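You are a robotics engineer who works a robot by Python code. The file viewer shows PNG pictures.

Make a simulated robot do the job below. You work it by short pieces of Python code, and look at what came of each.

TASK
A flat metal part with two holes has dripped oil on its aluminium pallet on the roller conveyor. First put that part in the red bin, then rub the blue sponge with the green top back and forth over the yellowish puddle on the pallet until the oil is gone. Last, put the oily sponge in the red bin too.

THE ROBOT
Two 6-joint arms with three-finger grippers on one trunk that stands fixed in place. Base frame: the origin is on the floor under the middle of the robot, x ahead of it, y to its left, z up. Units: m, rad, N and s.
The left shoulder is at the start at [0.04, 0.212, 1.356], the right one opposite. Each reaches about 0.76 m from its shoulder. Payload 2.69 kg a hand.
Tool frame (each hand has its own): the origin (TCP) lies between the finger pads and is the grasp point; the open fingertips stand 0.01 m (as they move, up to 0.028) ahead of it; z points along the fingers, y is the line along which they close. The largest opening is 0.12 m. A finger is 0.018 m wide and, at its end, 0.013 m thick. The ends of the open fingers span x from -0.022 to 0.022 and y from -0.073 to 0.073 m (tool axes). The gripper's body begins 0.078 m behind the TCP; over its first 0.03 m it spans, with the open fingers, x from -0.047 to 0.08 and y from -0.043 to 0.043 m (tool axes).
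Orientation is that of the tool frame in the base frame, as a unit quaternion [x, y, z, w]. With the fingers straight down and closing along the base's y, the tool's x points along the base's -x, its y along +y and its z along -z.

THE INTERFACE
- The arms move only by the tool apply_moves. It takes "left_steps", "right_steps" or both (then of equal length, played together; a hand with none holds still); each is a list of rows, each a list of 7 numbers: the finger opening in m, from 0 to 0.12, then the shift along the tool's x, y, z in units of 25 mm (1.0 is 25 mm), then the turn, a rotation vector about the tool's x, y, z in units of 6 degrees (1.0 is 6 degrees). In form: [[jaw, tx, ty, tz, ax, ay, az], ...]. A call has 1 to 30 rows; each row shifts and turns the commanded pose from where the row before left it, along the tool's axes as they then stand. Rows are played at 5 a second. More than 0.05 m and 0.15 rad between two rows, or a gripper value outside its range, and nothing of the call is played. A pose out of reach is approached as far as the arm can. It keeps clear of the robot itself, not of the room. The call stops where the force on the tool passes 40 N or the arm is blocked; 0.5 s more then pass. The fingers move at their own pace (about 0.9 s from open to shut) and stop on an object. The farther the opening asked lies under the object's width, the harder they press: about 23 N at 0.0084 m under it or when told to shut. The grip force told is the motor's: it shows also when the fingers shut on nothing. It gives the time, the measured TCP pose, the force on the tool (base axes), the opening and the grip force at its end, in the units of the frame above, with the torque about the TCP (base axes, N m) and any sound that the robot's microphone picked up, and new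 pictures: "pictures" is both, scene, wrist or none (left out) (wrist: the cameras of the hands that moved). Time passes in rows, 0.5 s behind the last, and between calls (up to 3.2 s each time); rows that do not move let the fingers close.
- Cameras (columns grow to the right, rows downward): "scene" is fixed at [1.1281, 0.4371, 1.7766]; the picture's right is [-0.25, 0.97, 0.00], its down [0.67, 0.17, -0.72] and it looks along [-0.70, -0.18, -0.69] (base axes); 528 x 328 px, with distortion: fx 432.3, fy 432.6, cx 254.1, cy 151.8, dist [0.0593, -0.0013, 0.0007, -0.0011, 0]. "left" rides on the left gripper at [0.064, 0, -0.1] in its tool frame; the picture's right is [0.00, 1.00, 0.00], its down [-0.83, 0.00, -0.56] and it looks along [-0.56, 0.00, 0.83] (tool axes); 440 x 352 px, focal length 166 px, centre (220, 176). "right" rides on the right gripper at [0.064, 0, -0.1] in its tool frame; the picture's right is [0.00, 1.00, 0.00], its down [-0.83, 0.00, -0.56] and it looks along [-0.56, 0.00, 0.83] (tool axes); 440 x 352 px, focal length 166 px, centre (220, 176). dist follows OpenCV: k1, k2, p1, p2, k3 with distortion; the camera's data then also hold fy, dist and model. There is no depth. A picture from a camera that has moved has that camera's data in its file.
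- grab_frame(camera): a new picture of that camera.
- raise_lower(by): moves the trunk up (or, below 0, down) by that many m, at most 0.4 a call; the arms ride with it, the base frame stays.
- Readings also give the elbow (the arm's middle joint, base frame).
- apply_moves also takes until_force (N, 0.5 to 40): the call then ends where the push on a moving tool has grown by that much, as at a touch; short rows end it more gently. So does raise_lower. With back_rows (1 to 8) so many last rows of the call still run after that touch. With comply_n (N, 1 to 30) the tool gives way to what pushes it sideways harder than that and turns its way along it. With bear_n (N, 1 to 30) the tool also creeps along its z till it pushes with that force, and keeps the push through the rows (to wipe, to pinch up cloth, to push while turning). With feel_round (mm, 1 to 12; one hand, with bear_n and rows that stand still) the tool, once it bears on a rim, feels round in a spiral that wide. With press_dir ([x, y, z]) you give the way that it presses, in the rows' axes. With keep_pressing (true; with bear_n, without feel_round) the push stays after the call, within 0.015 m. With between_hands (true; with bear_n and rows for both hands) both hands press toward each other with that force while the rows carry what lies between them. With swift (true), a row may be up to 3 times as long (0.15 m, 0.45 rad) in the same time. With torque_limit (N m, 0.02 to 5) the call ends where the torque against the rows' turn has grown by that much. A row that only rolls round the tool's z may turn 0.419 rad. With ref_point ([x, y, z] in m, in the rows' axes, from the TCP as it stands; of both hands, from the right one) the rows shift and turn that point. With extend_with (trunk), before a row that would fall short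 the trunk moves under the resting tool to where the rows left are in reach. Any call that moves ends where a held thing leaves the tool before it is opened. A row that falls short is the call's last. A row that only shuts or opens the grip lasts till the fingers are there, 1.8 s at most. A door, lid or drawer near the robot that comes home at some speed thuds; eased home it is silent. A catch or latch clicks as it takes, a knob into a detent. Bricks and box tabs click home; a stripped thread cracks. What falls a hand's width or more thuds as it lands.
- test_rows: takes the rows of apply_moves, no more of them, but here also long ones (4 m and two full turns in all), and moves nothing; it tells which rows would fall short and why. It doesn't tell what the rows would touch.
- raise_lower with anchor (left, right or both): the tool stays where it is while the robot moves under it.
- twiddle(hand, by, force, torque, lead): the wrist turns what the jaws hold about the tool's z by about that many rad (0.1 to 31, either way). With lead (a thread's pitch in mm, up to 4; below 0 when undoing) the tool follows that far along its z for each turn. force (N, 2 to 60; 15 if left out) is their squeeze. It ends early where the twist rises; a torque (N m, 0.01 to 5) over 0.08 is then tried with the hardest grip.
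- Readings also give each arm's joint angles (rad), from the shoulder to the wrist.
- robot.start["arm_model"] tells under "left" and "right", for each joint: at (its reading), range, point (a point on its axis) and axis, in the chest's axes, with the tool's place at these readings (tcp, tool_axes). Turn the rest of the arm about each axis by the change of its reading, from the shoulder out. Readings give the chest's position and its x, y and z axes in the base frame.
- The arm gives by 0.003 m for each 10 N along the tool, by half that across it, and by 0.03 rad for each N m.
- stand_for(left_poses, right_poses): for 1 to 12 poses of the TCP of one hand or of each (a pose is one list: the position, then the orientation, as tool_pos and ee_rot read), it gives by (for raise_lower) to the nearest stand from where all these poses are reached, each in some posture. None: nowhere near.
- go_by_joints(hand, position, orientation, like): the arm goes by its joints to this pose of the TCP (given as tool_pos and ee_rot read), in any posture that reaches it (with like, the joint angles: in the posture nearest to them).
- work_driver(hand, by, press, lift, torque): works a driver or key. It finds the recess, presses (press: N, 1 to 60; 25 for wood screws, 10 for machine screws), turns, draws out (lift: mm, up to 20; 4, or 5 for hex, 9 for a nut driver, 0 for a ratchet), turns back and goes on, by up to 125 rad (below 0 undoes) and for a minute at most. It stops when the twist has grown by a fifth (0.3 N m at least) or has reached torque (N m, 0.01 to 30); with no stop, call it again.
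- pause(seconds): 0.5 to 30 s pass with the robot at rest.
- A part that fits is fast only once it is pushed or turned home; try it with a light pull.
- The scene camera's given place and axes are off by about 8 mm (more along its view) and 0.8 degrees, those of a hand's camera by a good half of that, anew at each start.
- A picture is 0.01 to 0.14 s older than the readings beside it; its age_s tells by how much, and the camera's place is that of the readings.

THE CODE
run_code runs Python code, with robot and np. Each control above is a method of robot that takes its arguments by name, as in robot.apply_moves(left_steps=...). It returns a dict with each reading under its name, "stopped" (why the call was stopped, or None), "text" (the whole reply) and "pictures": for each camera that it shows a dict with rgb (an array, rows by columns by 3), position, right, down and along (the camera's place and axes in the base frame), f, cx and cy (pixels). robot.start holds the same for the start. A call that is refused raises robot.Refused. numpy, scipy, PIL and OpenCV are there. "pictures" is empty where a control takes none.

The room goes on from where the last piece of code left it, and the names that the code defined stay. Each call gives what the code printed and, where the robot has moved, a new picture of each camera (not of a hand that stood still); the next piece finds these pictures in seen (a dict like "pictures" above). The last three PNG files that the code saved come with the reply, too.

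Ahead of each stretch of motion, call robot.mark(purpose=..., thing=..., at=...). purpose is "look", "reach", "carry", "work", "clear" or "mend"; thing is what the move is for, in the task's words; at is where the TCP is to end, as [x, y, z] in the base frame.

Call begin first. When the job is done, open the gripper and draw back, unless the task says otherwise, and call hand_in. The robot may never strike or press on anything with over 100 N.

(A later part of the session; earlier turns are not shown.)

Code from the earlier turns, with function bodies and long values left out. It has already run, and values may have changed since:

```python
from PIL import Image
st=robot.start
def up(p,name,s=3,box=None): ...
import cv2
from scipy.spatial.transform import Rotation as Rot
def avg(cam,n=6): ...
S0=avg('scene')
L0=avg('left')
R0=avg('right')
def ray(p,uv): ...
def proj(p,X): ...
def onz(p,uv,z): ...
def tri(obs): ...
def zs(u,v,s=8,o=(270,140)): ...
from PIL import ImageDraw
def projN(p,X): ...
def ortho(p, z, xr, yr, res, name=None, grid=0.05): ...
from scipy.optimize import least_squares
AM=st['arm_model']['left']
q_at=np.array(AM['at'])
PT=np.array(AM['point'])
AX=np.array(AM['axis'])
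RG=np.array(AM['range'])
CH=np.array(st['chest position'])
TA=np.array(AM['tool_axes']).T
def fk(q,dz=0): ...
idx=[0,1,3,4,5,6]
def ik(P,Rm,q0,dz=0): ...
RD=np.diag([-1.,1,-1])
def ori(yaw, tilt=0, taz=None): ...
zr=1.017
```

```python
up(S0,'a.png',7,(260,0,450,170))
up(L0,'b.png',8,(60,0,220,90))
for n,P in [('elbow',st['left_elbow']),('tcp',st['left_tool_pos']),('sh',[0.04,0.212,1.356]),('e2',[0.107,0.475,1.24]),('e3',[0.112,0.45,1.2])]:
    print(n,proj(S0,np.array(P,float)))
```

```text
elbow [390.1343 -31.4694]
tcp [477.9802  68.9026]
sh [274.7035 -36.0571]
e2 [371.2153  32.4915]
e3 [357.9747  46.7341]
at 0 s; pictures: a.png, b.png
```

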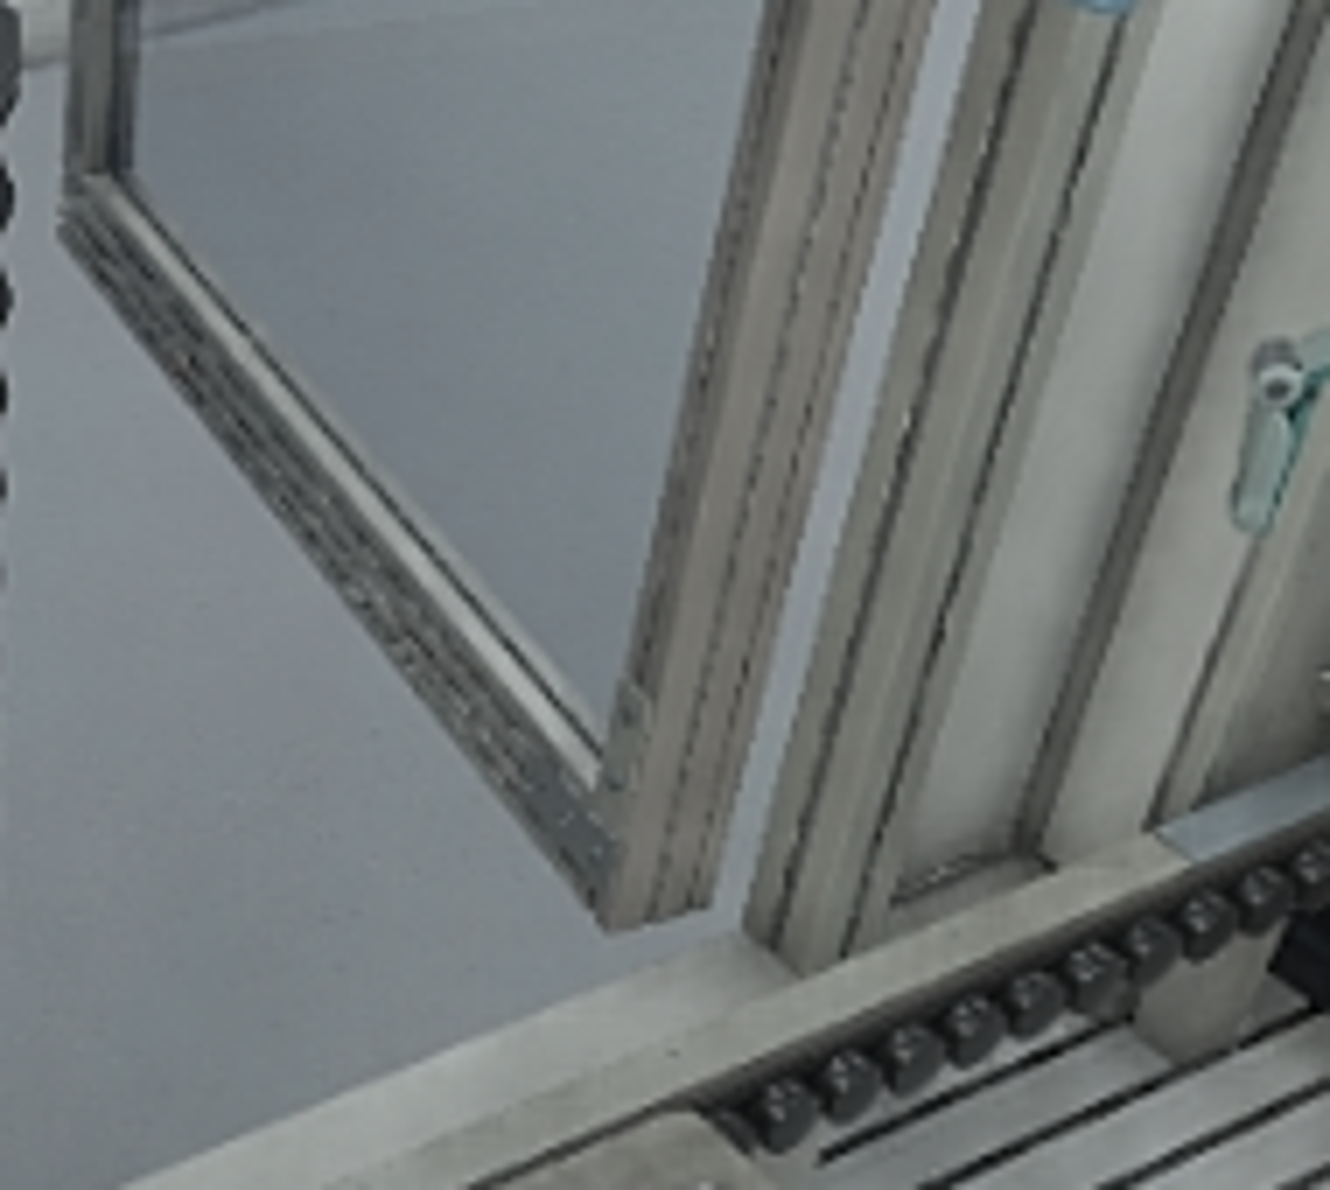

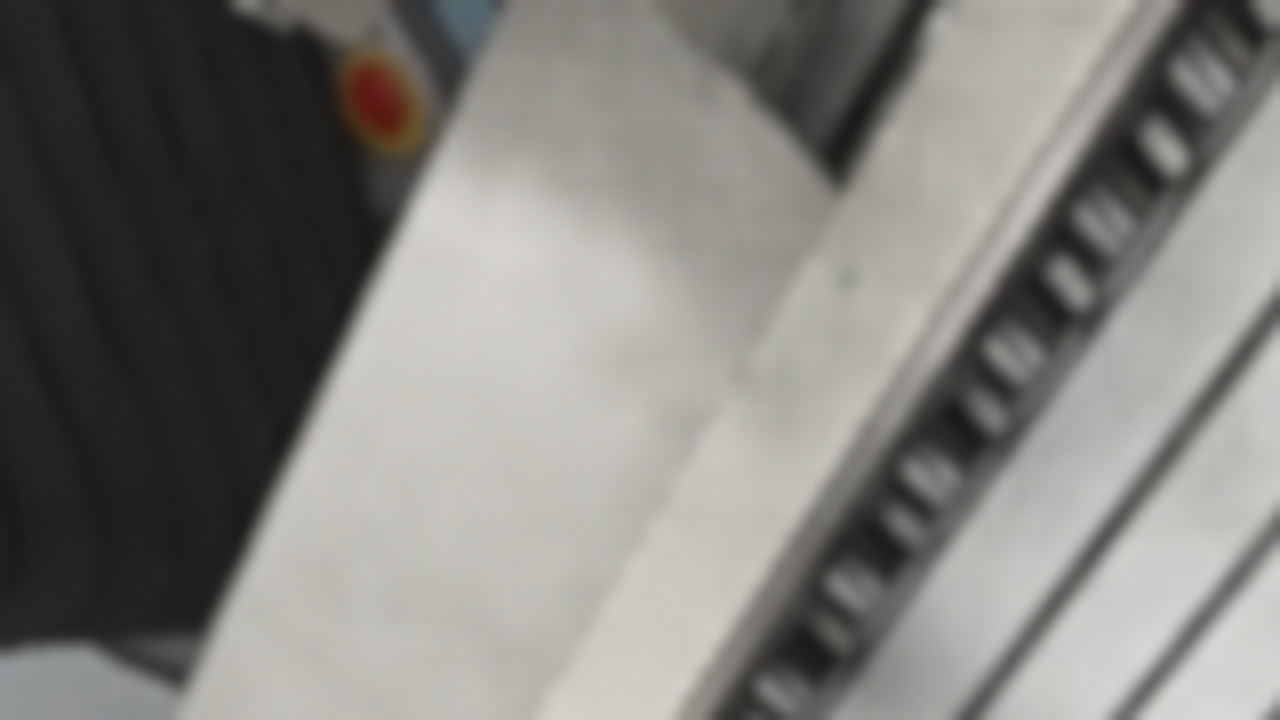

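```python
for a in [(612,932),(710,905)]:
    for b in [(245,14),(345,40)]:
        print(a,b,tri([(S0,zs(*a,7,(260,0))),(L0,zs(*b,8,(60,0)))]))
print('post',tri([(S0,zs(805,975,7,(260,0))),(L0,zs(760,95,8,(60,0)))]))
for z in (0.85,0.87,0.89):
    print(z,[onz(S0,zs(*a,7,(260,0)),z) for a in [(612,932),(710,905),(745,930),(60,235)]],[onz(L0,zs(*b,8,(60,0)),z) for b in [(245,14),(345,40),(660,20),(840,185)]])
for P,Rm in [((0.335,0.54,1.10),ori(55,10)),((0.335,0.54,1.06),ori(55,5)),((0.335,0.54,1.02),ori(55)),((0.335,0.54,0.97),ori(55)),((0.345,0.553,1.02),ori(55)),((0.345,0.553,0.97),ori(55))]:
    q,e=ik(np.array(P),Rm,[1.2,0.7,0,0.8,0,-1.6,0])
    print(P,q.round(2),round(e,4),fk(q)[2][3].round(3))
```

```text
(612, 932) (245, 14) (array([0.0397, 0.4612, 0.8582]), [0.008315309016268075, 0.008315309016268082])
(612, 932) (345, 40) (array([0.0365, 0.4687, 0.8468]), [0.0016136008818008422, 0.0016136008818009554])
(710, 905) (245, 14) (array([0.0549, 0.4939, 0.9031]), [0.016562658781732246, 0.016562658781732166])
(710, 905) (345, 40) (array([0.0515, 0.5006, 0.8921]), [0.007711455747596371, 0.007711455747596296])
post (array([0.0431, 0.5643, 0.8403]), [0.010187147032168595, 0.010187147032168737])
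0.85 [array([0.0387, 0.4674, 0.85  ]), array([0.0085, 0.5094, 0.85  ]), array([0.0223, 0.5263, 0.85  ]), array([-0.5246,  0.0761,  0.85  ])] [array([0.0331, 0.4482, 0.85  ]), array([0.0381, 0.472 , 0.85  ]), array([0.0352, 0.5543, 0.85  ]), array([0.0671, 0.5944, 0.85  ])]
0.87 [array([0.0622, 0.4668, 0.87  ]), array([0.0327, 0.5079, 0.87  ]), array([0.0462, 0.5244, 0.87  ]), array([-0.4889,  0.0839,  0.87  ])] [array([0.0377, 0.4592, 0.87  ]), array([0.0425, 0.4819, 0.87  ]), array([0.0397, 0.5609, 0.87  ]), array([0.0703, 0.5993, 0.87  ])]
0.89 [array([0.0858, 0.4661, 0.89  ]), array([0.0568, 0.5063, 0.89  ]), array([0.07  , 0.5225, 0.89  ]), array([-0.4532,  0.0917,  0.89  ])] [array([0.0423, 0.4701, 0.89  ]), array([0.0468, 0.4919, 0.89  ]), array([0.0442, 0.5674, 0.89  ]), array([0.0735, 0.6042, 0.89  ])]
(0.335, 0.54, 1.1) [ 0.1   1.35  0.    1.65  1.21 -1.59  1.02] 0.0 [0.074 0.499 1.296]
(0.335, 0.54, 1.06) [ 0.19  1.17  0.    1.5   1.1  -1.68  0.89] 0.0 [0.089 0.484 1.251]
(0.335, 0.54, 1.02) [ 0.27  1.04  0.    1.32  0.99 -1.71  0.74] 0.0 [0.107 0.466 1.221]
(0.335, 0.54, 0.97) [ 0.27  0.94  0.    1.21  0.9  -1.61  0.67] 0.0 [0.112 0.45  1.198]
(0.345, 0.553, 1.02) [ 0.38  0.99  0.    1.2   0.91 -1.73  0.65] 0.0 [0.125 0.459 1.219]
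(0.345, 0.553, 0.97) [ 0.37  0.91  0.    1.08  0.83 -1.61  0.58] 0.0 [0.13  0.444 1.199]
at 0 s; pictures: none, as the robot has not moved
```

```python
from scipy.spatial.transform import Slerp
from scipy.interpolate import CubicSpline, PchipInterpolator
last=st
def pose(r=None):
    r=r or last
    return np.array(r['left_tool_pos']),Rot.from_quat(r['left_ee_rot']).as_matrix()
def torows(poses,jaws,start=None):
    p,R=start or pose(); rows=[]
    if np.isscalar(jaws): jaws=[jaws]*len(poses)
    for (P,Rm),j in zip(poses,jaws):
        t=R.T@(np.array(P)-p)/0.025; a=Rot.from_matrix(R.T@Rm).as_rotvec()/np.radians(6)
        rows.append([float(j)]+[float(x) for x in t]+[float(x) for x in a]); p,R=np.array(P),Rm
    return rows
def ease(n):
    u=np.arange(1,n+1)/n
    return 0.35*u+0.65*(0.5-0.5*np.cos(np.pi*u))
def spline(way,n,start=None):
    way=[start or pose()]+[(np.array(P,float),R) for P,R in way]
    Ps=np.array([w[0] for w in way]); R0_=way[0][1]
    rv=np.array([Rot.from_matrix(w[1]@R0_.T).as_rotvec() for w in way])
    d=np.maximum(np.linalg.norm(np.diff(Ps,axis=0),axis=1),0.3*np.linalg.norm(np.diff(rv,axis=0),axis=1))+1e-6
    s=np.r_[0,np.cumsum(d)]/d.sum()
    f=PchipInterpolator(s,np.c_[Ps,rv]); v=f(ease(n))
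    return [(x[:3],Rot.from_rotvec(x[3:]).as_matrix()@R0_) for x in v]
def check(poses,q=None,show=True):
    q=np.array(last['left_joint angles']) if q is None else q
    dz=last['chest position'][2]-CH[2]
    for P,Rm in poses:
        q,e=ik(np.array(P),Rm,q,dz); el=fk(q,dz)[2][3]
        if show: print(np.round(P,3),q[idx].round(2),'err %.4f'%e,'elbow',el.round(3),'door %.3f'%np.hypot(el[0]-0.038,el[1]-0.468))
    return q
def rowmax(rows):
    r=np.array(rows); return np.linalg.norm(r[:,1:4],axis=1).max()*.025,np.linalg.norm(r[:,4:],axis=1).max()*np.radians(6)
def brief(r):
    for k in ['stopped','clock','left_tool_pos','left_ee_rot','left_force','left_torque','left_gripper_width','left_gripper_force','left_joint angles','left_elbow','chest position']:
        print(k,r.get(k))
    for l in r['text'].split('\n'):
        if not (l.startswith('left_') or l.startswith('right_') or l.startswith('chest') or l.startswith('clock') or l.startswith('trunk')): print('  >',l)
goal=(np.array([0.347,0.556,1.03]),ori(55))
q1,e=ik(*goal,[0.4,1,0,1.2,0.9,-1.7,0.6]); q0=np.array(st['left_joint angles'])
poses=[fk(q0+(q1-q0)*u)[:2] for u in ease(12)]
check(poses)
print()
poses=spline([((0.30,0.64,1.14),ori(27)),goal],12)
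check(poses); rows=torows(poses,list(np.linspace(0.115,0.058,12))); print(rowmax(rows))
print(robot.test_rows(left_steps=rows)['text'])
```

```text
[0.214 0.716 1.236] [ 1.74  1.21  0.29 -0.17 -1.88 -1.21] err 0.0000 elbow [0.138 0.487 1.401] door 0.102
[0.227 0.72  1.235] [ 1.65  1.19  0.35 -0.11 -1.87 -1.09] err 0.0000 elbow [0.145 0.486 1.393] door 0.109
[0.245 0.723 1.232] [ 1.54  1.18  0.42 -0.01 -1.86 -0.93] err 0.0000 elbow [0.153 0.484 1.381] door 0.116
[0.267 0.723 1.225] [ 1.4   1.16  0.51  0.09 -1.85 -0.75] err 0.0000 elbow [0.161 0.481 1.365] door 0.124
[0.293 0.716 1.211] [ 1.26  1.13  0.62  0.22 -1.84 -0.54] err 0.0000 elbow [0.167 0.479 1.345] door 0.129
[0.318 0.702 1.19 ] [ 1.1   1.11  0.72  0.34 -1.82 -0.32] err 0.0000 elbow [0.169 0.476 1.322] door 0.131
[0.34  0.681 1.161] [ 0.94  1.08  0.83  0.47 -1.81 -0.11] err 0.0000 elbow [0.167 0.472 1.299] door 0.129
[0.353 0.654 1.129] [ 0.79  1.06  0.93  0.59 -1.79  0.1 ] err 0.0000 elbow [0.161 0.469 1.276] door 0.123
[0.359 0.624 1.096] [ 0.66  1.04  1.02  0.7  -1.78  0.29] err 0.0000 elbow [0.153 0.466 1.257] door 0.115
[0.357 0.596 1.067] [ 0.55  1.02  1.1   0.79 -1.77  0.44] err 0.0000 elbow [0.143 0.463 1.241] door 0.105
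[0.352 0.572 1.044] [ 0.46  1.01  1.15  0.86 -1.76  0.56] err 0.0000 elbow [0.134 0.461 1.23 ] door 0.097
[0.347 0.556 1.03 ] [ 0.41  1.    1.19  0.9  -1.76  0.64] err 0.0000 elbow [0.128 0.46  1.223] door 0.090

[0.216 0.707 1.228] [ 1.49  1.24  0.44  0.08 -1.98 -1.18] err 0.0000 elbow [0.136 0.491 1.377] door 0.101
[0.229 0.699 1.217] [ 1.33  1.24  0.53  0.26 -2.01 -1.04] err 0.0010 elbow [0.138 0.491 1.361] door 0.102
[0.246 0.688 1.203] [ 1.17  1.24  0.61  0.42 -2.01 -0.86] err 0.0027 elbow [0.139 0.49  1.345] door 0.103
[0.265 0.674 1.185] [ 0.93  1.25  0.76  0.67 -2.   -0.6 ] err 0.0000 elbow [0.13  0.492 1.324] door 0.095
[0.283 0.658 1.164] [ 0.8   1.24  0.85  0.8  -1.97 -0.38] err 0.0000 elbow [0.128 0.49  1.309] door 0.093
[0.299 0.641 1.141] [ 0.68  1.21  0.94  0.89 -1.93 -0.17] err 0.0000 elbow [0.126 0.488 1.295] door 0.090
[0.313 0.623 1.118] [ 0.59  1.18  1.01  0.94 -1.88  0.03] err 0.0000 elbow [0.125 0.484 1.28 ] door 0.089
[0.325 0.605 1.095] [ 0.53  1.14  1.07  0.95 -1.85  0.21] err 0.0000 elbow [0.126 0.48  1.265] door 0.089
[0.334 0.589 1.073] [ 0.48  1.1   1.12  0.95 -1.82  0.36] err 0.0000 elbow [0.127 0.474 1.251] door 0.089
[0.341 0.575 1.054] [ 0.45  1.05  1.15  0.93 -1.79  0.49] err 0.0000 elbow [0.128 0.468 1.239] door 0.090
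[0.345 0.563 1.04 ] [ 0.42  1.02  1.18  0.92 -1.77  0.58] err 0.0000 elbow [0.128 0.463 1.229] door 0.090
[0.347 0.556 1.03 ] [ 0.41  1.    1.19  0.9  -1.76  0.64] err 0.0000 elbow [0.128 0.46  1.223] door 0.090
(np.float64(0.032653792708726946), np.float64(0.11000945330426376))
every row is in reach
at 0 s; pictures: scene
```

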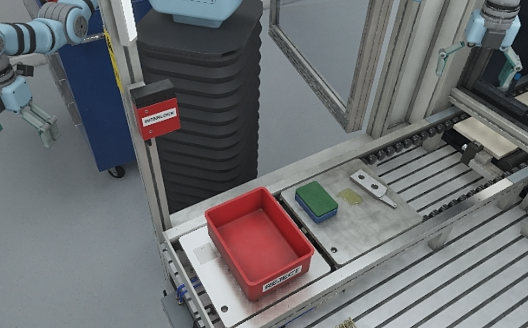

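```python
poses=spline([((0.318,0.66,1.15),ori(27)),goal],12)
check(poses); rows=torows(poses,list(np.linspace(0.115,0.058,10))+[0.058]*2); print(rowmax(rows))
robot.mark(purpose="reach",thing="flat metal part with two holes",at=[0.347,0.556,1.03])
last=robot.apply_moves(left_steps=rows); brief(last)
L1=avg('left'); S1=avg('scene')
up(L1,'a.png',3); up(S1,'b.png',3)
```

```text
[0.219 0.709 1.228] [ 1.77  1.2   0.23 -0.19 -1.87 -1.21] err 0.0000 elbow [0.139 0.486 1.405] door 0.103
[0.238 0.704 1.219] [ 1.73  1.17  0.21 -0.15 -1.84 -1.11] err 0.0004 elbow [0.149 0.483 1.402] door 0.112
[0.261 0.697 1.205] [ 1.65  1.13  0.21 -0.08 -1.81 -0.97] err 0.0006 elbow [0.161 0.479 1.395] door 0.124
[0.285 0.686 1.188] [ 1.58  1.09  0.21 -0.   -1.78 -0.82] err 0.0001 elbow [0.175 0.473 1.385] door 0.137
[0.306 0.673 1.168] [ 1.66  1.04  0.03 -0.08 -1.65 -0.67] err 0.0007 elbow [0.185 0.466 1.397] door 0.147
[0.32  0.657 1.146] [ 1.57  1.01  0.03 -0.   -1.63 -0.52] err 0.0054 elbow [0.196 0.461 1.385] door 0.158
[0.329 0.639 1.122] [ 1.49  0.97  0.03  0.06 -1.61 -0.37] err 0.0120 elbow [0.206 0.456 1.372] door 0.169
[0.337 0.619 1.098] [ 1.42  0.93  0.03  0.12 -1.59 -0.23] err 0.0192 elbow [0.216 0.449 1.358] door 0.179
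[0.343 0.599 1.076] [ 1.35  0.9   0.03  0.17 -1.57 -0.11] err 0.0263 elbow [0.225 0.442 1.344] door 0.188
[0.346 0.58  1.056] [ 1.3   0.86  0.03  0.21 -1.55 -0.01] err 0.0326 elbow [0.231 0.436 1.332] door 0.196
[0.347 0.566 1.04 ] [ 1.26  0.83  0.03  0.24 -1.53  0.07] err 0.0376 elbow [0.236 0.43  1.322] door 0.201
[0.347 0.556 1.03 ] [ 1.23  0.81  0.03  0.25 -1.52  0.12] err 0.0410 elbow [0.239 0.426 1.315] door 0.205
(np.float64(0.032244139806670645), np.float64(0.11000684591472495))
stopped None
clock 1.0
left_tool_pos [0.2318, 0.7063, 1.2216]
left_ee_rot [-0.033, 0.999, 0.002, -0.001]
left_force [-0.5, -1.3, 0.2]
left_torque [0.02, 0.02, 0.01]
left_gripper_width 0.1081
left_gripper_force 0.1
left_joint angles [1.637, 1.19, 0.0, 0.279, -0.068, -1.869, -1.145]
left_elbow [0.1487, 0.4855, 1.3976]
chest position [-0.0, 0.0007, 1.363]
  > left hand out of reach, approached as far as the arm can: row 2 (row 2: the arm is stretched; short by 0.008 m and 0.035 rad)
  > left joints allow a turn about the tool's z of: [1.745, -4.014]
at 1 s; pictures: scene, left, a.png, b.png
```

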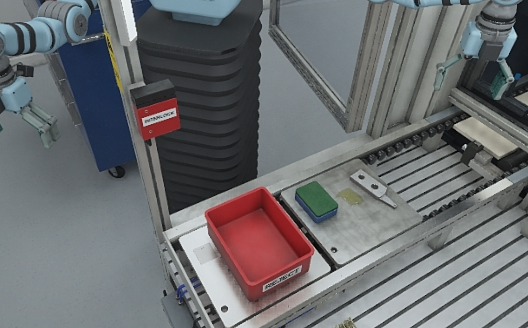

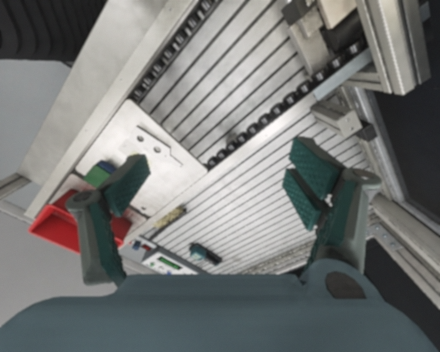

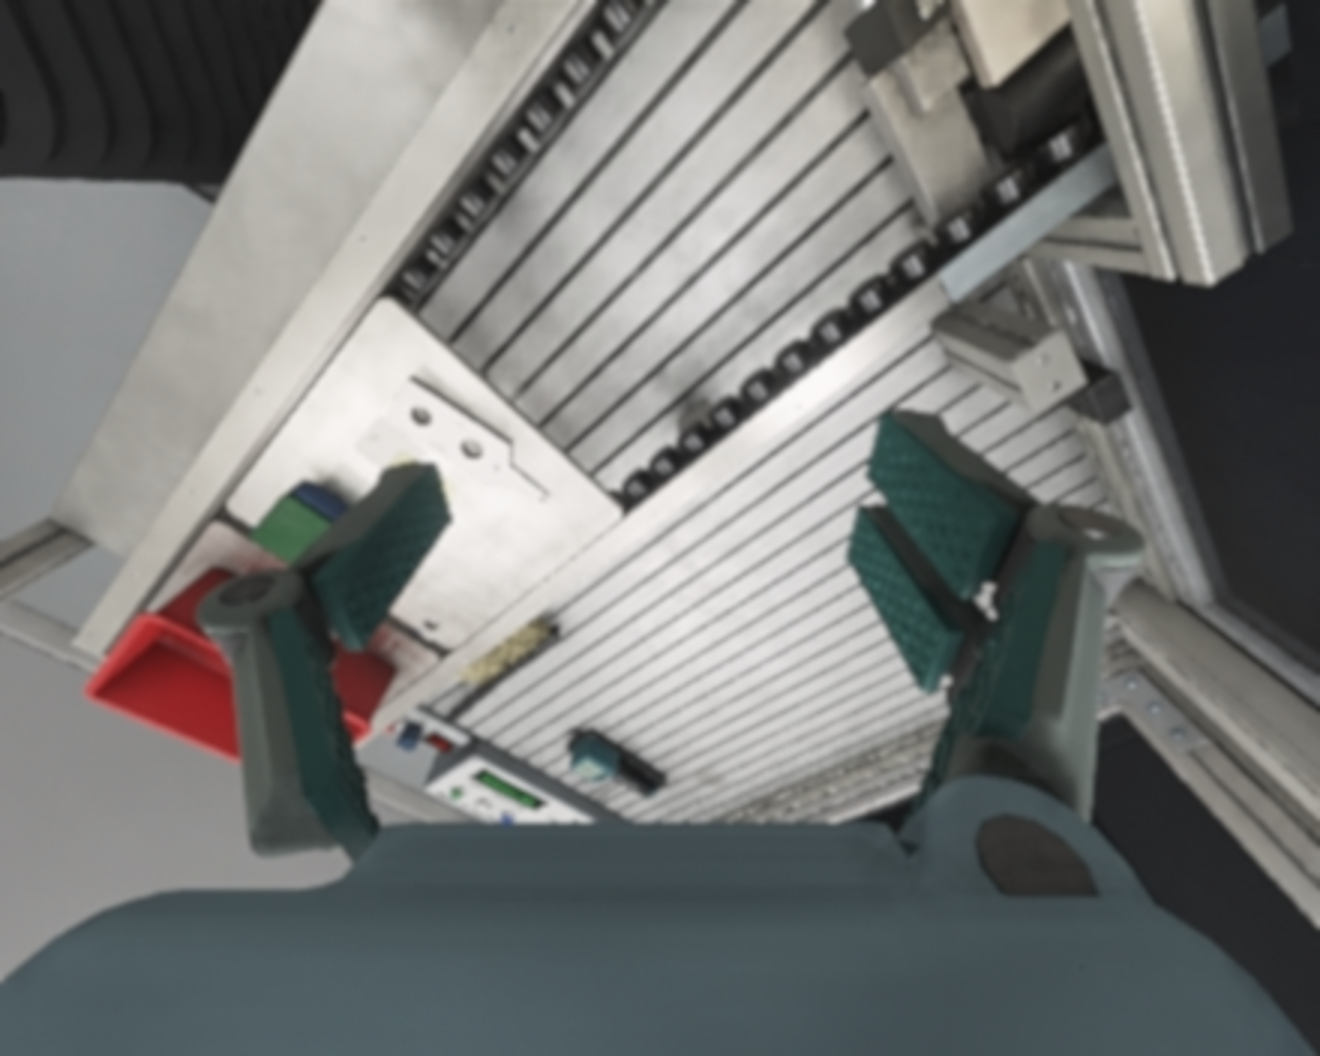

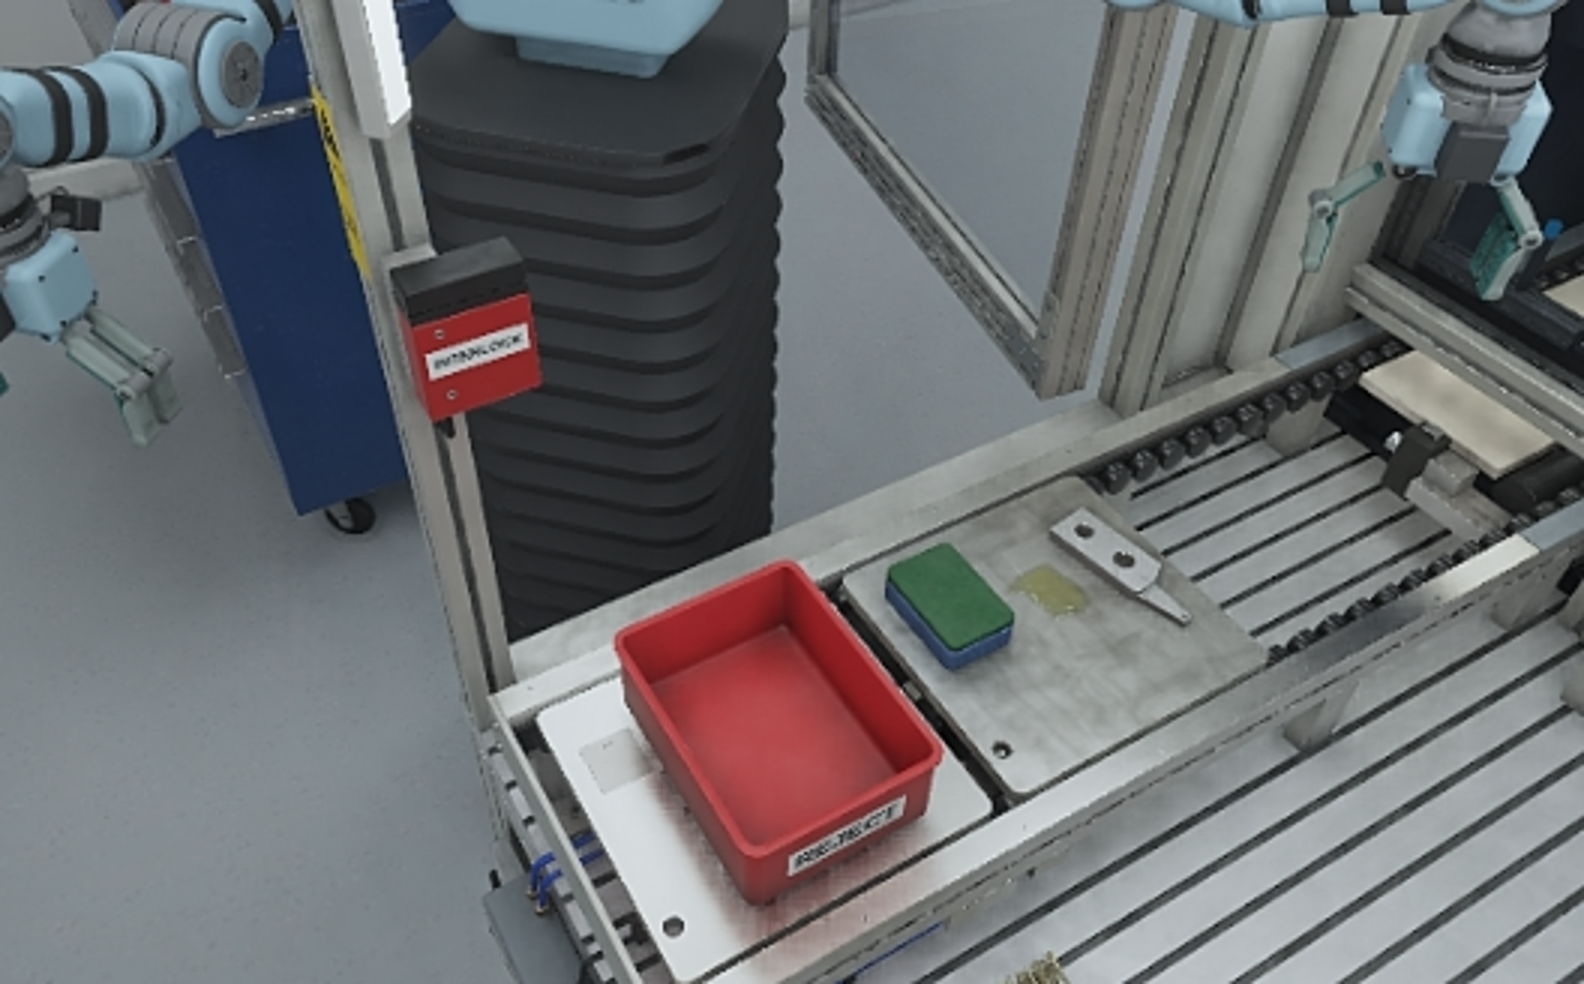

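```python
def go(rows,test=True,**kw):
    global last
    if test:
        t=robot.test_rows(left_steps=rows)['text']
        if 'every row is in reach' not in t:
            print('TEST:',t); return None
    last=robot.apply_moves(left_steps=rows,**kw); brief(last); return last
poses=spline([((0.305,0.64,1.135),ori(30)),goal],11)
check(poses); rows=torows(poses,list(np.linspace(0.104,0.058,9))+[0.058]*2); print(rowmax(rows))
if go(rows):
    L1=avg('left'); S1=avg('scene')
    up(L1,'a.png',3); up(S1,'b.png',3)
```

```text
[0.24  0.701 1.214] [ 1.4   1.21  0.44  0.17 -1.94 -1.03] err 0.0000 elbow [0.147 0.487 1.373] door 0.111
[0.252 0.692 1.203] [ 1.21  1.22  0.56  0.37 -1.97 -0.87] err 0.0000 elbow [0.145 0.488 1.353] door 0.109
[0.267 0.68  1.187] [ 1.03  1.22  0.67  0.55 -1.98 -0.66] err 0.0000 elbow [0.141 0.488 1.335] door 0.105
[0.283 0.665 1.168] [ 0.87  1.21  0.78  0.7  -1.96 -0.44] err 0.0000 elbow [0.137 0.487 1.318] door 0.101
[0.299 0.648 1.145] [ 0.74  1.19  0.87  0.82 -1.92 -0.21] err 0.0000 elbow [0.133 0.486 1.302] door 0.097
[0.312 0.63  1.122] [ 0.63  1.17  0.96  0.9  -1.88  0.  ] err 0.0000 elbow [0.13  0.483 1.287] door 0.093
[0.324 0.611 1.098] [ 0.55  1.13  1.04  0.93 -1.84  0.19] err 0.0000 elbow [0.128 0.479 1.271] door 0.091
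[0.333 0.592 1.075] [ 0.49  1.09  1.09  0.93 -1.8   0.35] err 0.0000 elbow [0.128 0.473 1.257] door 0.090
[0.34  0.577 1.055] [ 0.45  1.05  1.13  0.92 -1.78  0.48] err 0.0000 elbow [0.128 0.467 1.243] door 0.090
[0.345 0.564 1.04 ] [ 0.42  1.01  1.16  0.91 -1.76  0.57] err 0.0000 elbow [0.128 0.462 1.233] door 0.091
[0.347 0.556 1.03 ] [ 0.4   0.99  1.18  0.9  -1.74  0.63] err 0.0000 elbow [0.128 0.459 1.226] door 0.091
(np.float64(0.032951054914436936), np.float64(0.11098972916801346))
stopped None
clock 3.8
left_tool_pos [0.3477, 0.5563, 1.0309]
left_ee_rot [-0.46, 0.888, -0.001, 0.0]
left_force [-0.9, -0.2, 0.7]
left_torque [-0.04, 0.0, 0.01]
left_gripper_width 0.0575
left_gripper_force 0.0
left_joint angles [0.405, 0.99, 0.0, 1.173, 0.894, -1.737, 0.623]
left_elbow [0.1279, 0.4561, 1.2284]
chest position [0.0008, 0.0003, 1.3669]
  > left joints allow a turn about the tool's z of: [3.491, -2.269]
at 4 s; pictures: scene, left, a.png, b.png
```

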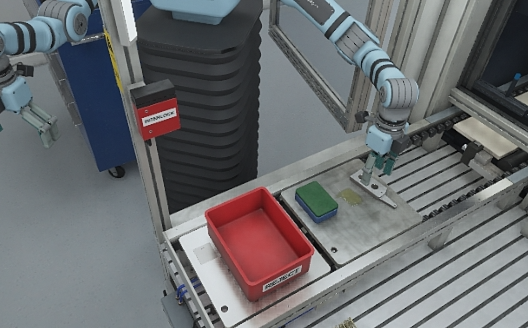

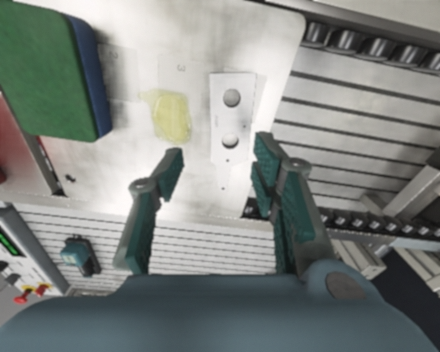

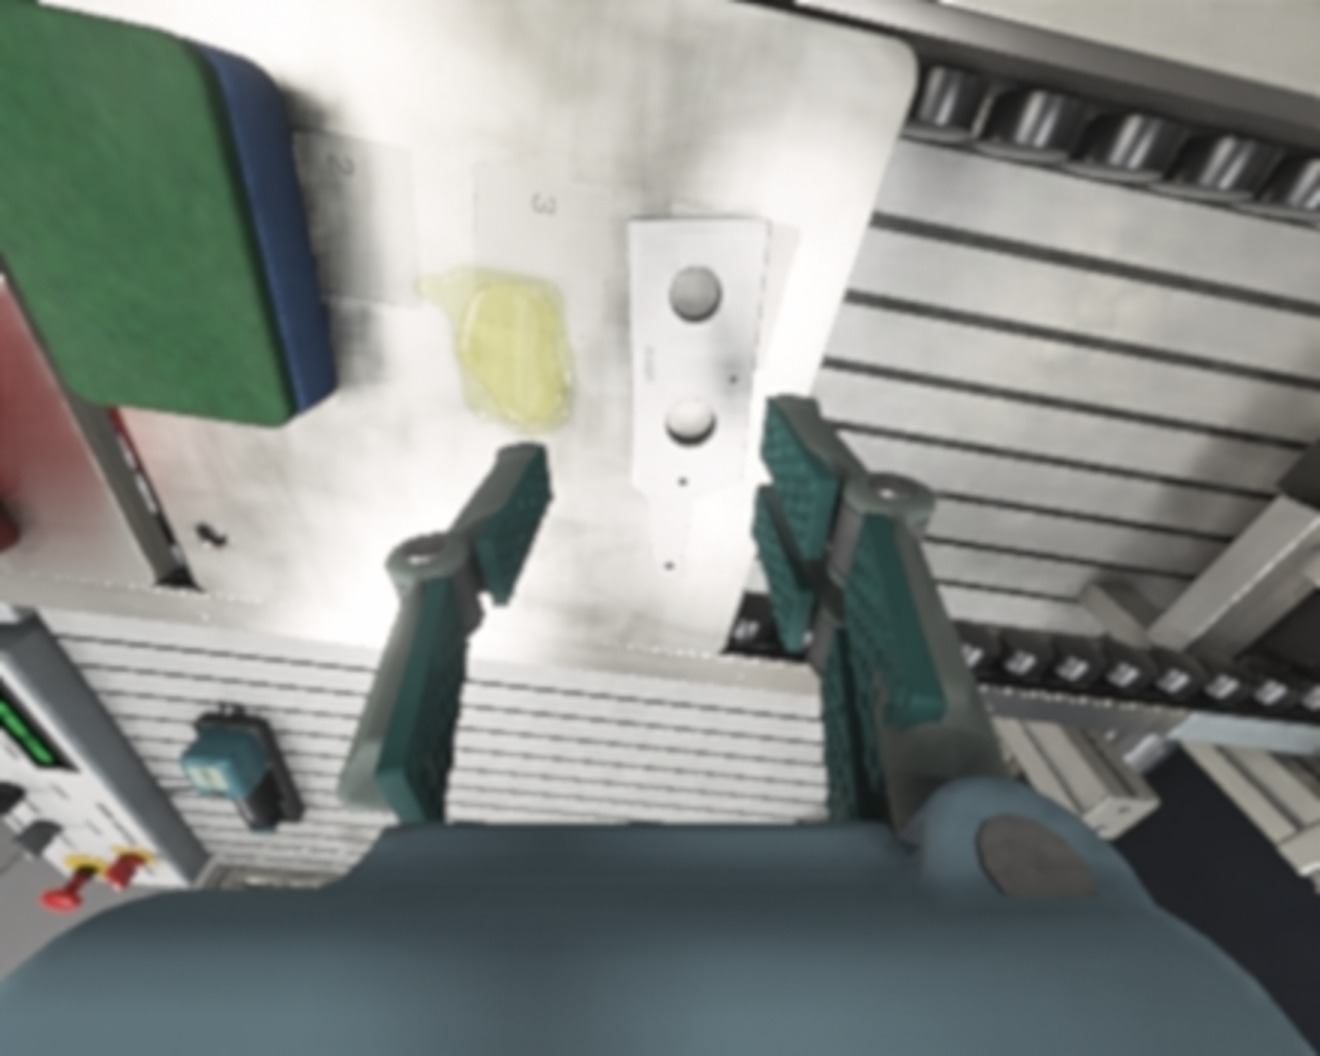

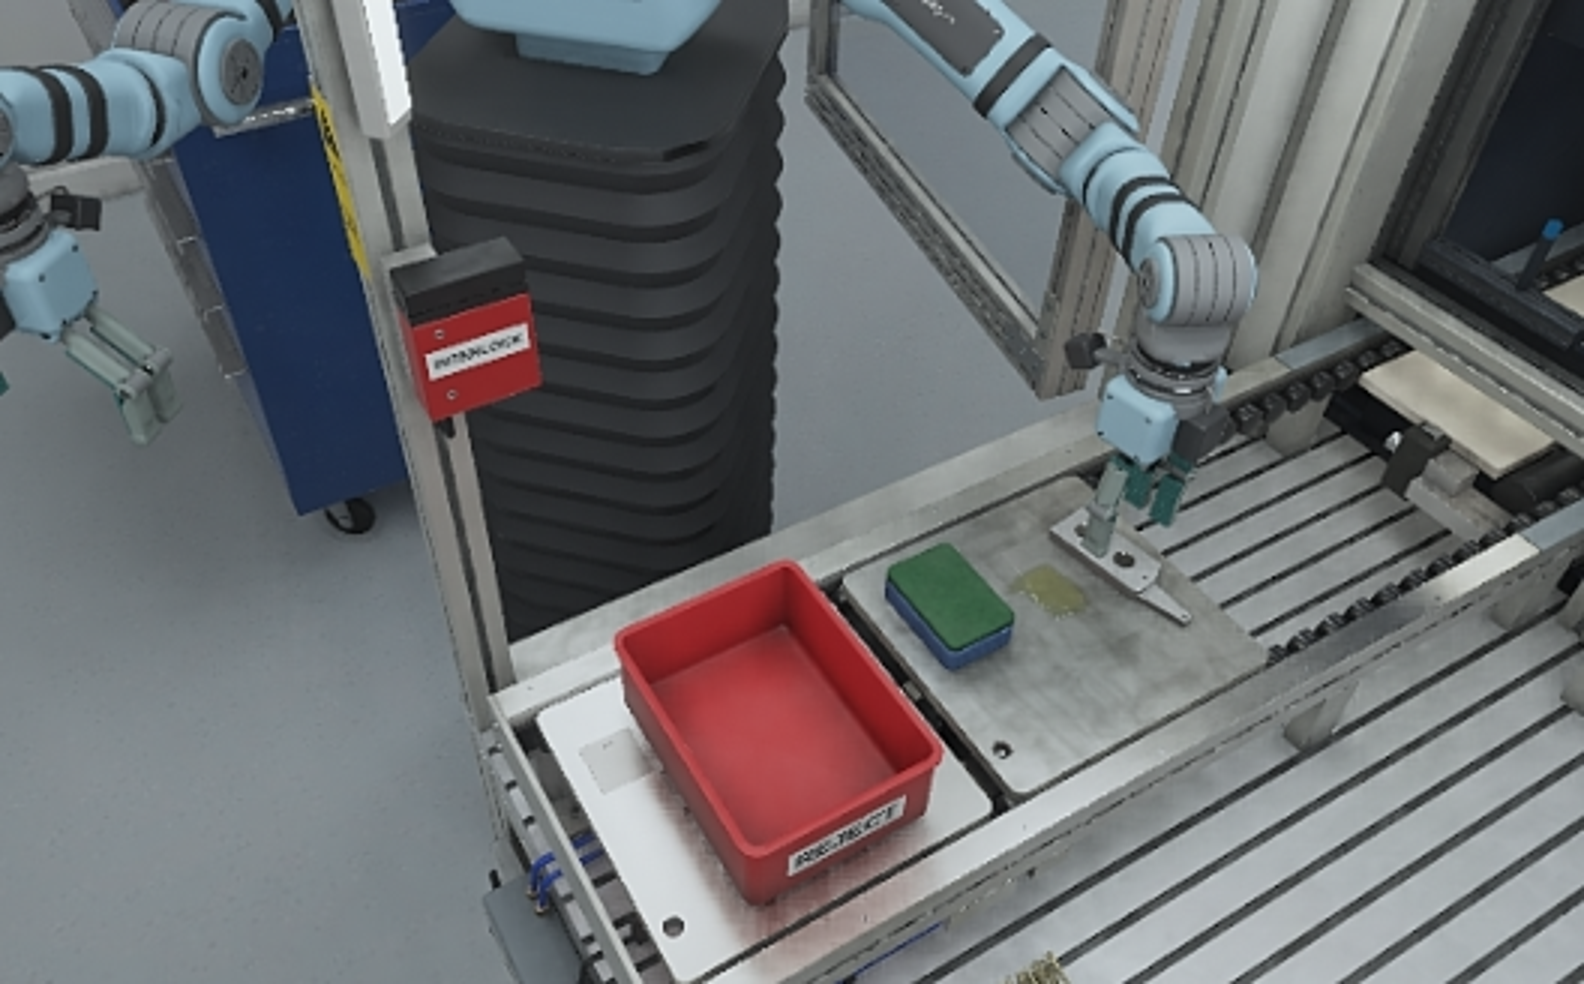

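```python
def z3(u,v): return zs(u,v,3,(0,0))
def zl(u,v): return zs(u,v,8,(80,100))
for n,a,b,c in [('h1',(731,296),(529,414),(695,294)),('h2',(836,373),(658,483),(690,421)),('tiphole',(999,524),(838,597),(669,566)),('palhole',(512,880),(585,914),(208,535)),('corner',(700,150),(425,132),(910,48))]:
    print(n,'L0L1',tri([(L0,zl(*b)),(L1,z3(*c))]),'\n    S-L1',tri([(S0,zs(*a)),(L1,z3(*c))]))
up(L1,'a.png',8,(130,50,290,210))
ortho(L1,0.94,(0.22,0.60),(0.30,0.70),0.0004,'b.png',0.02)
up(S1,'c.png',10,(330,100,430,215))
```

```text
h1 L0L1 (array([0.3182, 0.5304, 0.9619]), [0.00030158993890858364, 0.0003015899389086142]) 
    S-L1 (array([0.3193, 0.5239, 0.9512]), [0.00821048998767053, 0.008210489987670645])
h2 L0L1 (array([0.3427, 0.5644, 0.961 ]), [9.43031516787667e-05, 9.430315167856615e-05]) 
    S-L1 (array([0.3451, 0.558 , 0.9541]), [0.008483086442625808, 0.008483086442625692])
tiphole L0L1 (array([0.3874, 0.6152, 0.9591]), [2.366068653810928e-05, 2.366068653803691e-05]) 
    S-L1 (array([0.3911, 0.609 , 0.9527]), [0.009066048287148206, 0.009066048287148132])
palhole L0L1 (array([0.5469, 0.4894, 0.95  ]), [0.0003437230465613639, 0.00034372304656122573]) 
    S-L1 (array([0.5545, 0.4812, 0.9443]), [0.007633384531664516, 0.007633384531664601])
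corner L0L1 (array([0.2382, 0.5157, 0.9463]), [5.333469432542957e-05, 5.3334694325447256e-05]) 
    S-L1 (array([0.2309, 0.5096, 0.9278]), [0.007247484622084157, 0.007247484622084027])
at 4 s; pictures: a.png, b.png, c.png
```

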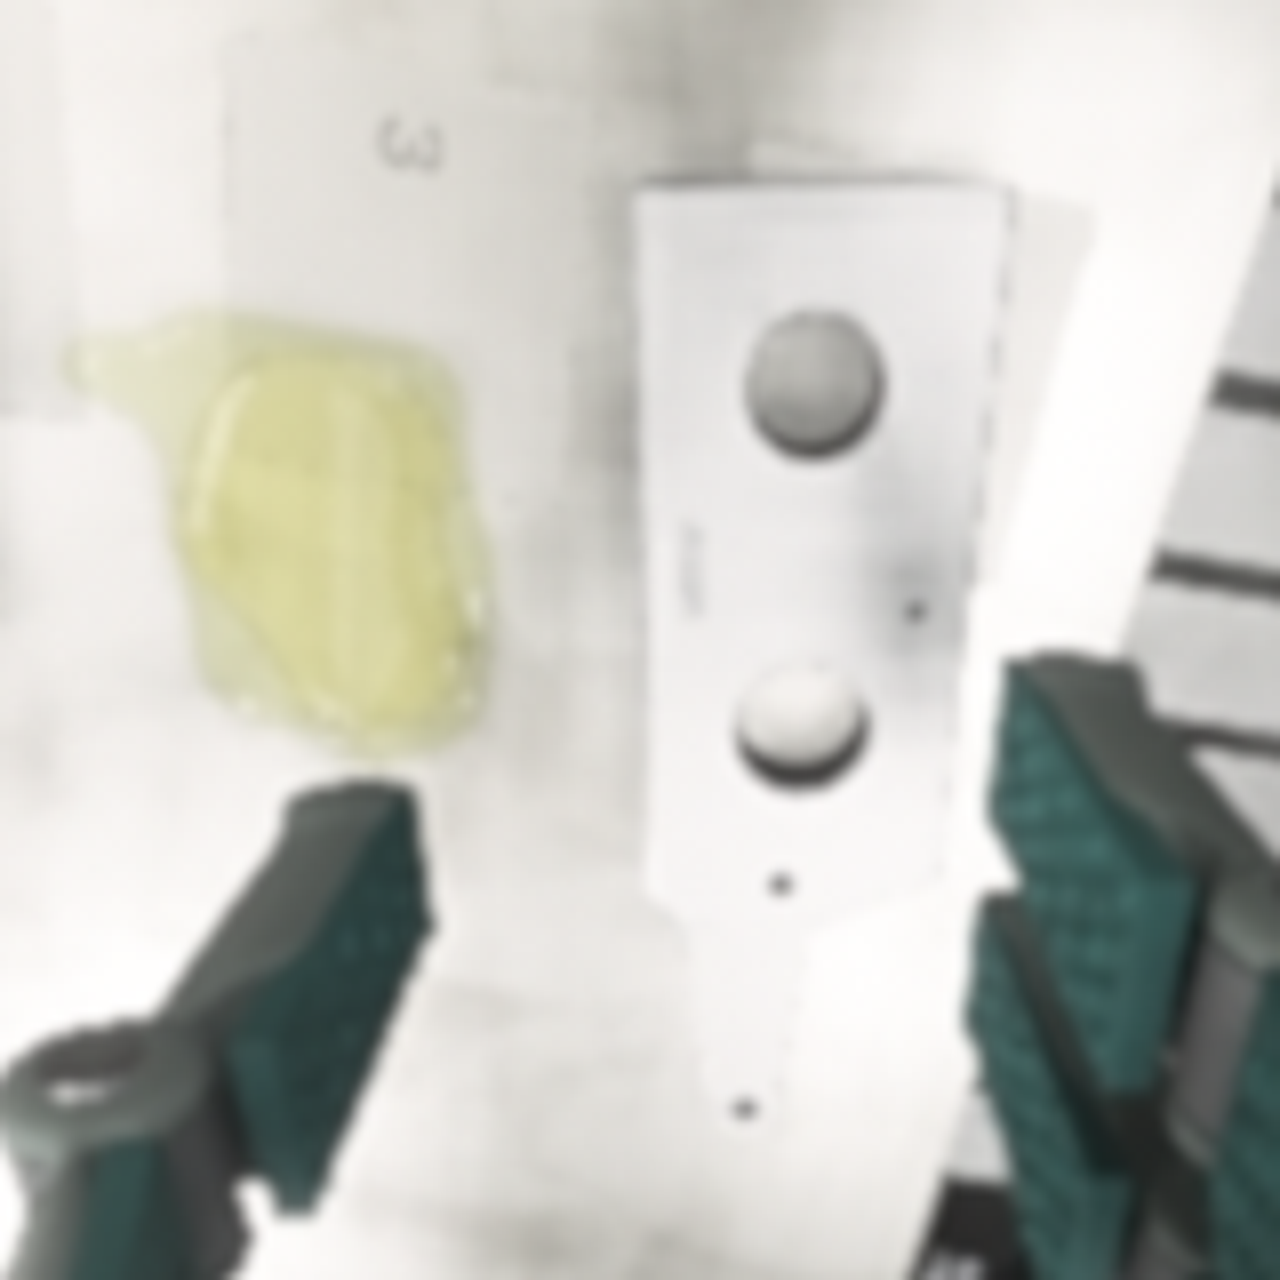

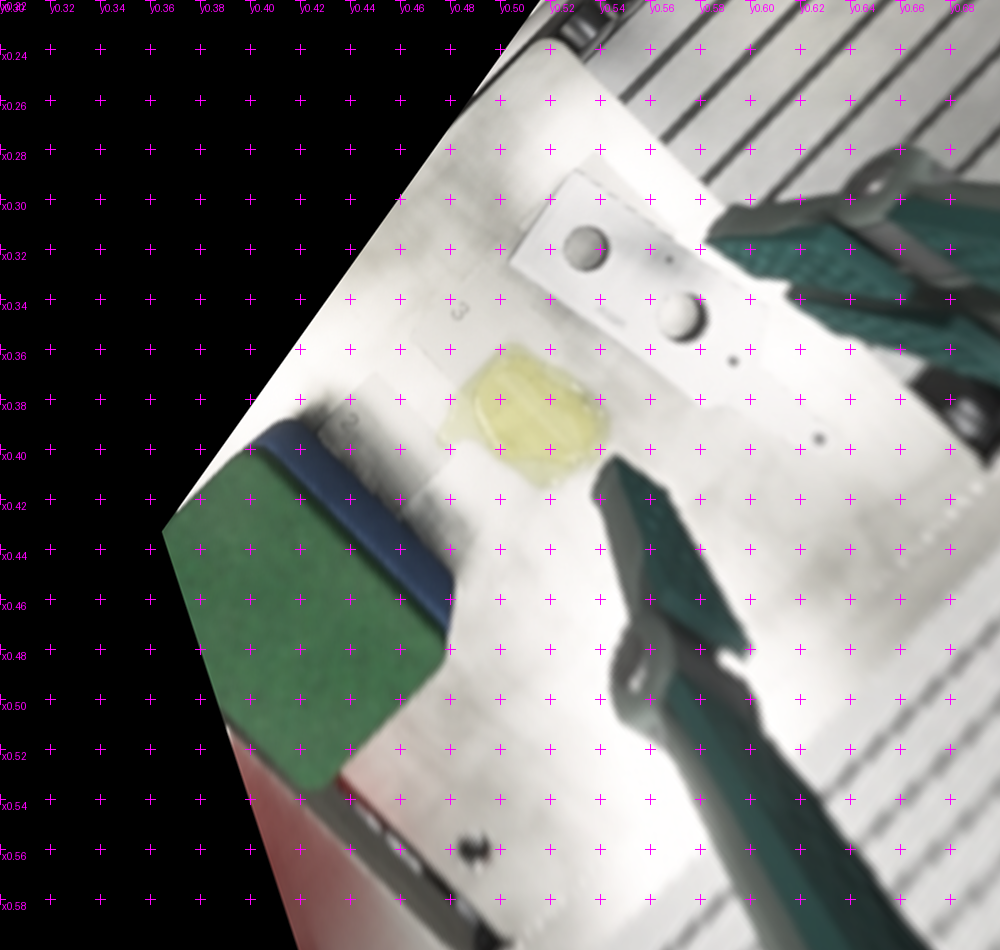

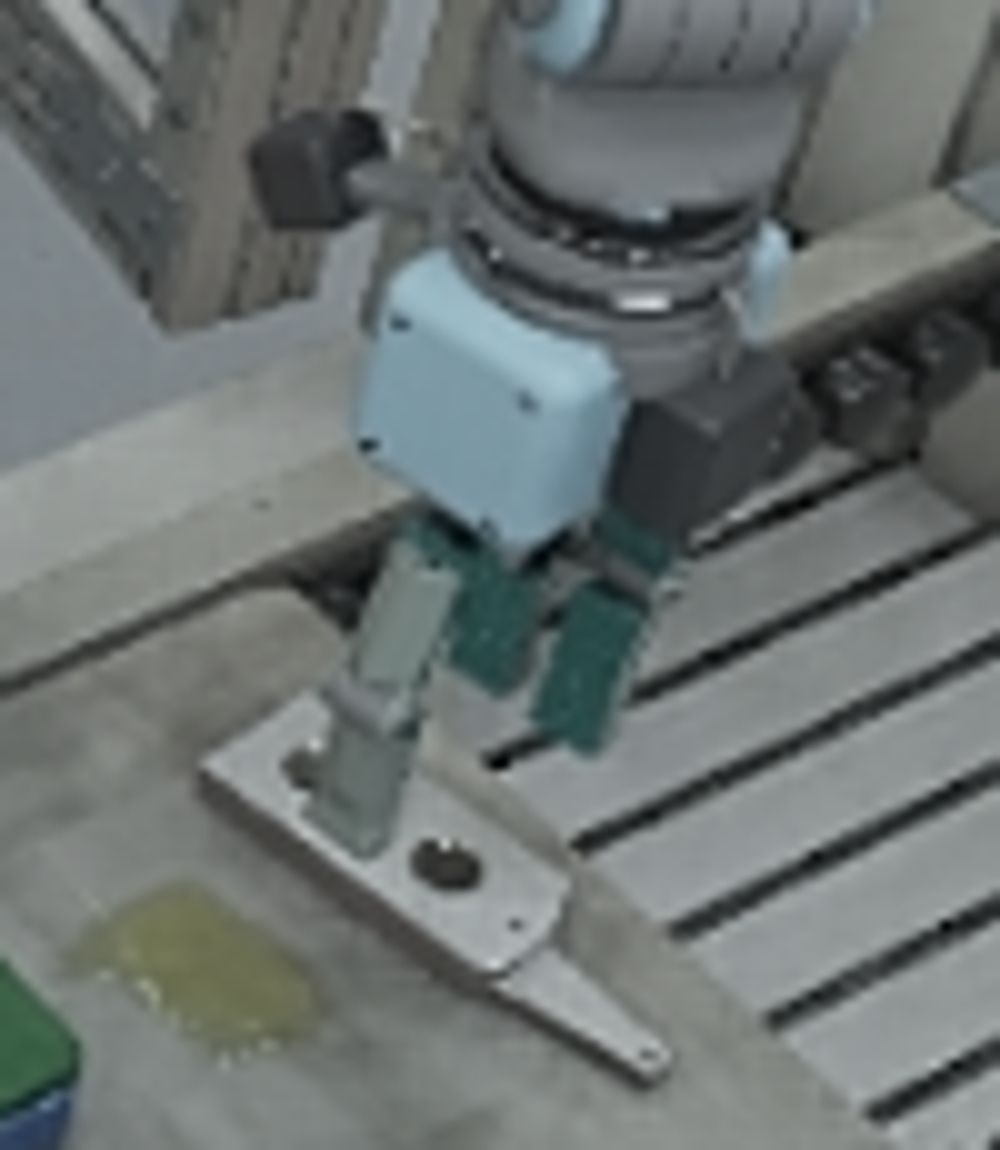

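```python
T0=pose(st); T1=pose(last)
def corrL(p,T,x):
    P,R=T; dR=R@Rot.from_rotvec(x[3:6]).as_matrix()@R.T
    q=dict(p); q['position']=p['position']+R@x[:3]
    for k in('right','down','along'): q[k]=dR@p[k]
    return q
def corrS(p,x):
    dR=Rot.from_rotvec(x[3:6]).as_matrix(); q=dict(p); q['position']=p['position']+x[:3]
    for k in('right','down','along'): q[k]=dR@p[k]
    return q
def zc(u,v): return zs(u,v,8,(130,50))
def zS(u,v): return zs(u,v,10,(330,100))
pts={'h1':(zs(731,296),zl(529,414),zc(815,386)),'h2':(zs(836,373),zl(658,483),zc(802,724)),'tiphole':(zS(648,1054),zl(838,597),zc(744,1108)),
 'sm':(zS(516,923),zl(725,522),zc(780,884)),'palhole':(zs(512,880),zl(585,914),z3(208,535)),'c1':(zS(308,690),zl(505,326),zc(1013,190)),'c0':(zS(200,768),None,zc(637,192))}
names=list(pts)
f1=[((0.009,-1),zc(415,795)),((-0.009,-1),zc(435,925)),((0.022,1),zc(1005,663)),((0.004,1),zc(990,800)),((-0.004,1),zc(982,900)),((-0.022,1),zc(968,1025))]
f0=[((0.009,-1),z3(404,478)),((-0.009,-1),z3(421,535)),((0.022,1),z3(915,425)),((0.004,1),z3(898,485)),((-0.004,1),z3(890,518)),((-0.022,1),z3(877,567))]
fS=[((0.004,1),zS(503,697)),((-0.004,1),zS(533,722)),((-0.022,1),zS(588,758))]
def res(x):
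    xl,xs,zt=x[:6],x[6:12],x[12]; X=x[13:].reshape(-1,3)
    a,b,c=corrS(S0,xs),corrL(L0,T0,xl),corrL(L1,T1,xl); r=[]
    for n,P in zip(names,X):
        for cam,uv in zip((a,b,c),pts[n]):
            if uv is not None: r+=list((proj(cam,P)-uv)/(0.4 if n!='palhole' else 0.8))
    for (fx,s),uv in f1: r+=list((proj(c,T1[0]+T1[1]@[fx,s*0.0575/2,zt])-uv)/1.5)
    for (fx,s),uv in f0: r+=list((proj(b,T0[0]+T0[1]@[fx,s*0.1198/2,0.010])-uv)/1.5)
    for (fx,s),uv in fS: r+=list((proj(a,T1[0]+T1[1]@[fx,s*0.0575/2,zt])-uv)/1.0)
    r+=list(xl[:3]/0.003)+list(xl[3:]/0.005)+list(xs[:3]/0.006)+list(xs[3:]/0.009)+[(zt-0.026)/0.003]
    r+=[(X[0,2]-X[1,2])/0.0005,(X[3,2]-X[1,2])/0.0005,(X[5,2]-X[1,2])/0.0005,(X[6,2]-X[1,2])/0.0005]
    return np.array(r)
X0=np.array([tri([(S0,pts[n][0]),(L1,pts[n][2])])[0] for n in names])
sol=least_squares(res,np.r_[np.zeros(12),0.026,X0.ravel()],x_scale=0.001)
x=sol.x; print(x[:6],x[6:12],x[12]); XL,XS=x[:6],x[6:12]
for n,P in zip(names,x[13:].reshape(-1,3)): print(n,P,T1[1].T@(P-T1[0]))
print(sol.fun.round(1))
```

```text
[0.0012 0.003  0.0021 0.0039 0.001  0.0055] [-0.0044  0.0037  0.0002  0.0084  0.0051 -0.0061] 0.027785403289206968
h1 [0.3158 0.531  0.9587] [0.039  0.0116 0.0722]
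h2 [0.3403 0.5648 0.9585] [-0.0028  0.0111  0.0723]
tiphole [0.386  0.6157 0.9551] [-0.0707  0.0031  0.0758]
sm [0.3561 0.5831 0.9586] [-0.0268  0.0087  0.0722]
palhole [0.5456 0.488  0.9477] [-0.0585 -0.2009  0.0835]
c1 [0.2875 0.5277 0.9583] [0.058  0.0328 0.0726]
c0 [0.321  0.5036 0.9584] [ 0.0584 -0.0085  0.0725]
[-0.   0.3  1.  -0.2 -0.1 -0.3 -0.4 -0.2  0.3 -0.2 -0.   0.1 -0.3 -0.5
  0.8 -0.4 -0.4  0.1 -0.1  0.6  0.1  1.   0.5 -0.4  0.1  0.  -0.1  0.4
  0.1 -0.1  0.   0.8 -2.6 -0.3  0.4  0.8  1.  -0.4 -0.3 -0.1  1.5 -1.2
  1.6  0.7  0.6 -0.9  0.2  1.9  0.2 -0.8  0.1  0.3 -0.6 -0.9  0.2  0.1
  0.1 -1.4 -0.6  0.9 -0.6 -0.2 -1.3  1.2 -0.  -0.1 -0.4 -0.9  0.2 -0.4
  0.4  1.   0.7  0.8  0.2  1.1 -0.7  0.6  0.   0.9  0.6 -0.7  0.6  0.4
  0.2 -0.4 -0.2]
at 4 s; pictures: none, as the robot has not moved
```

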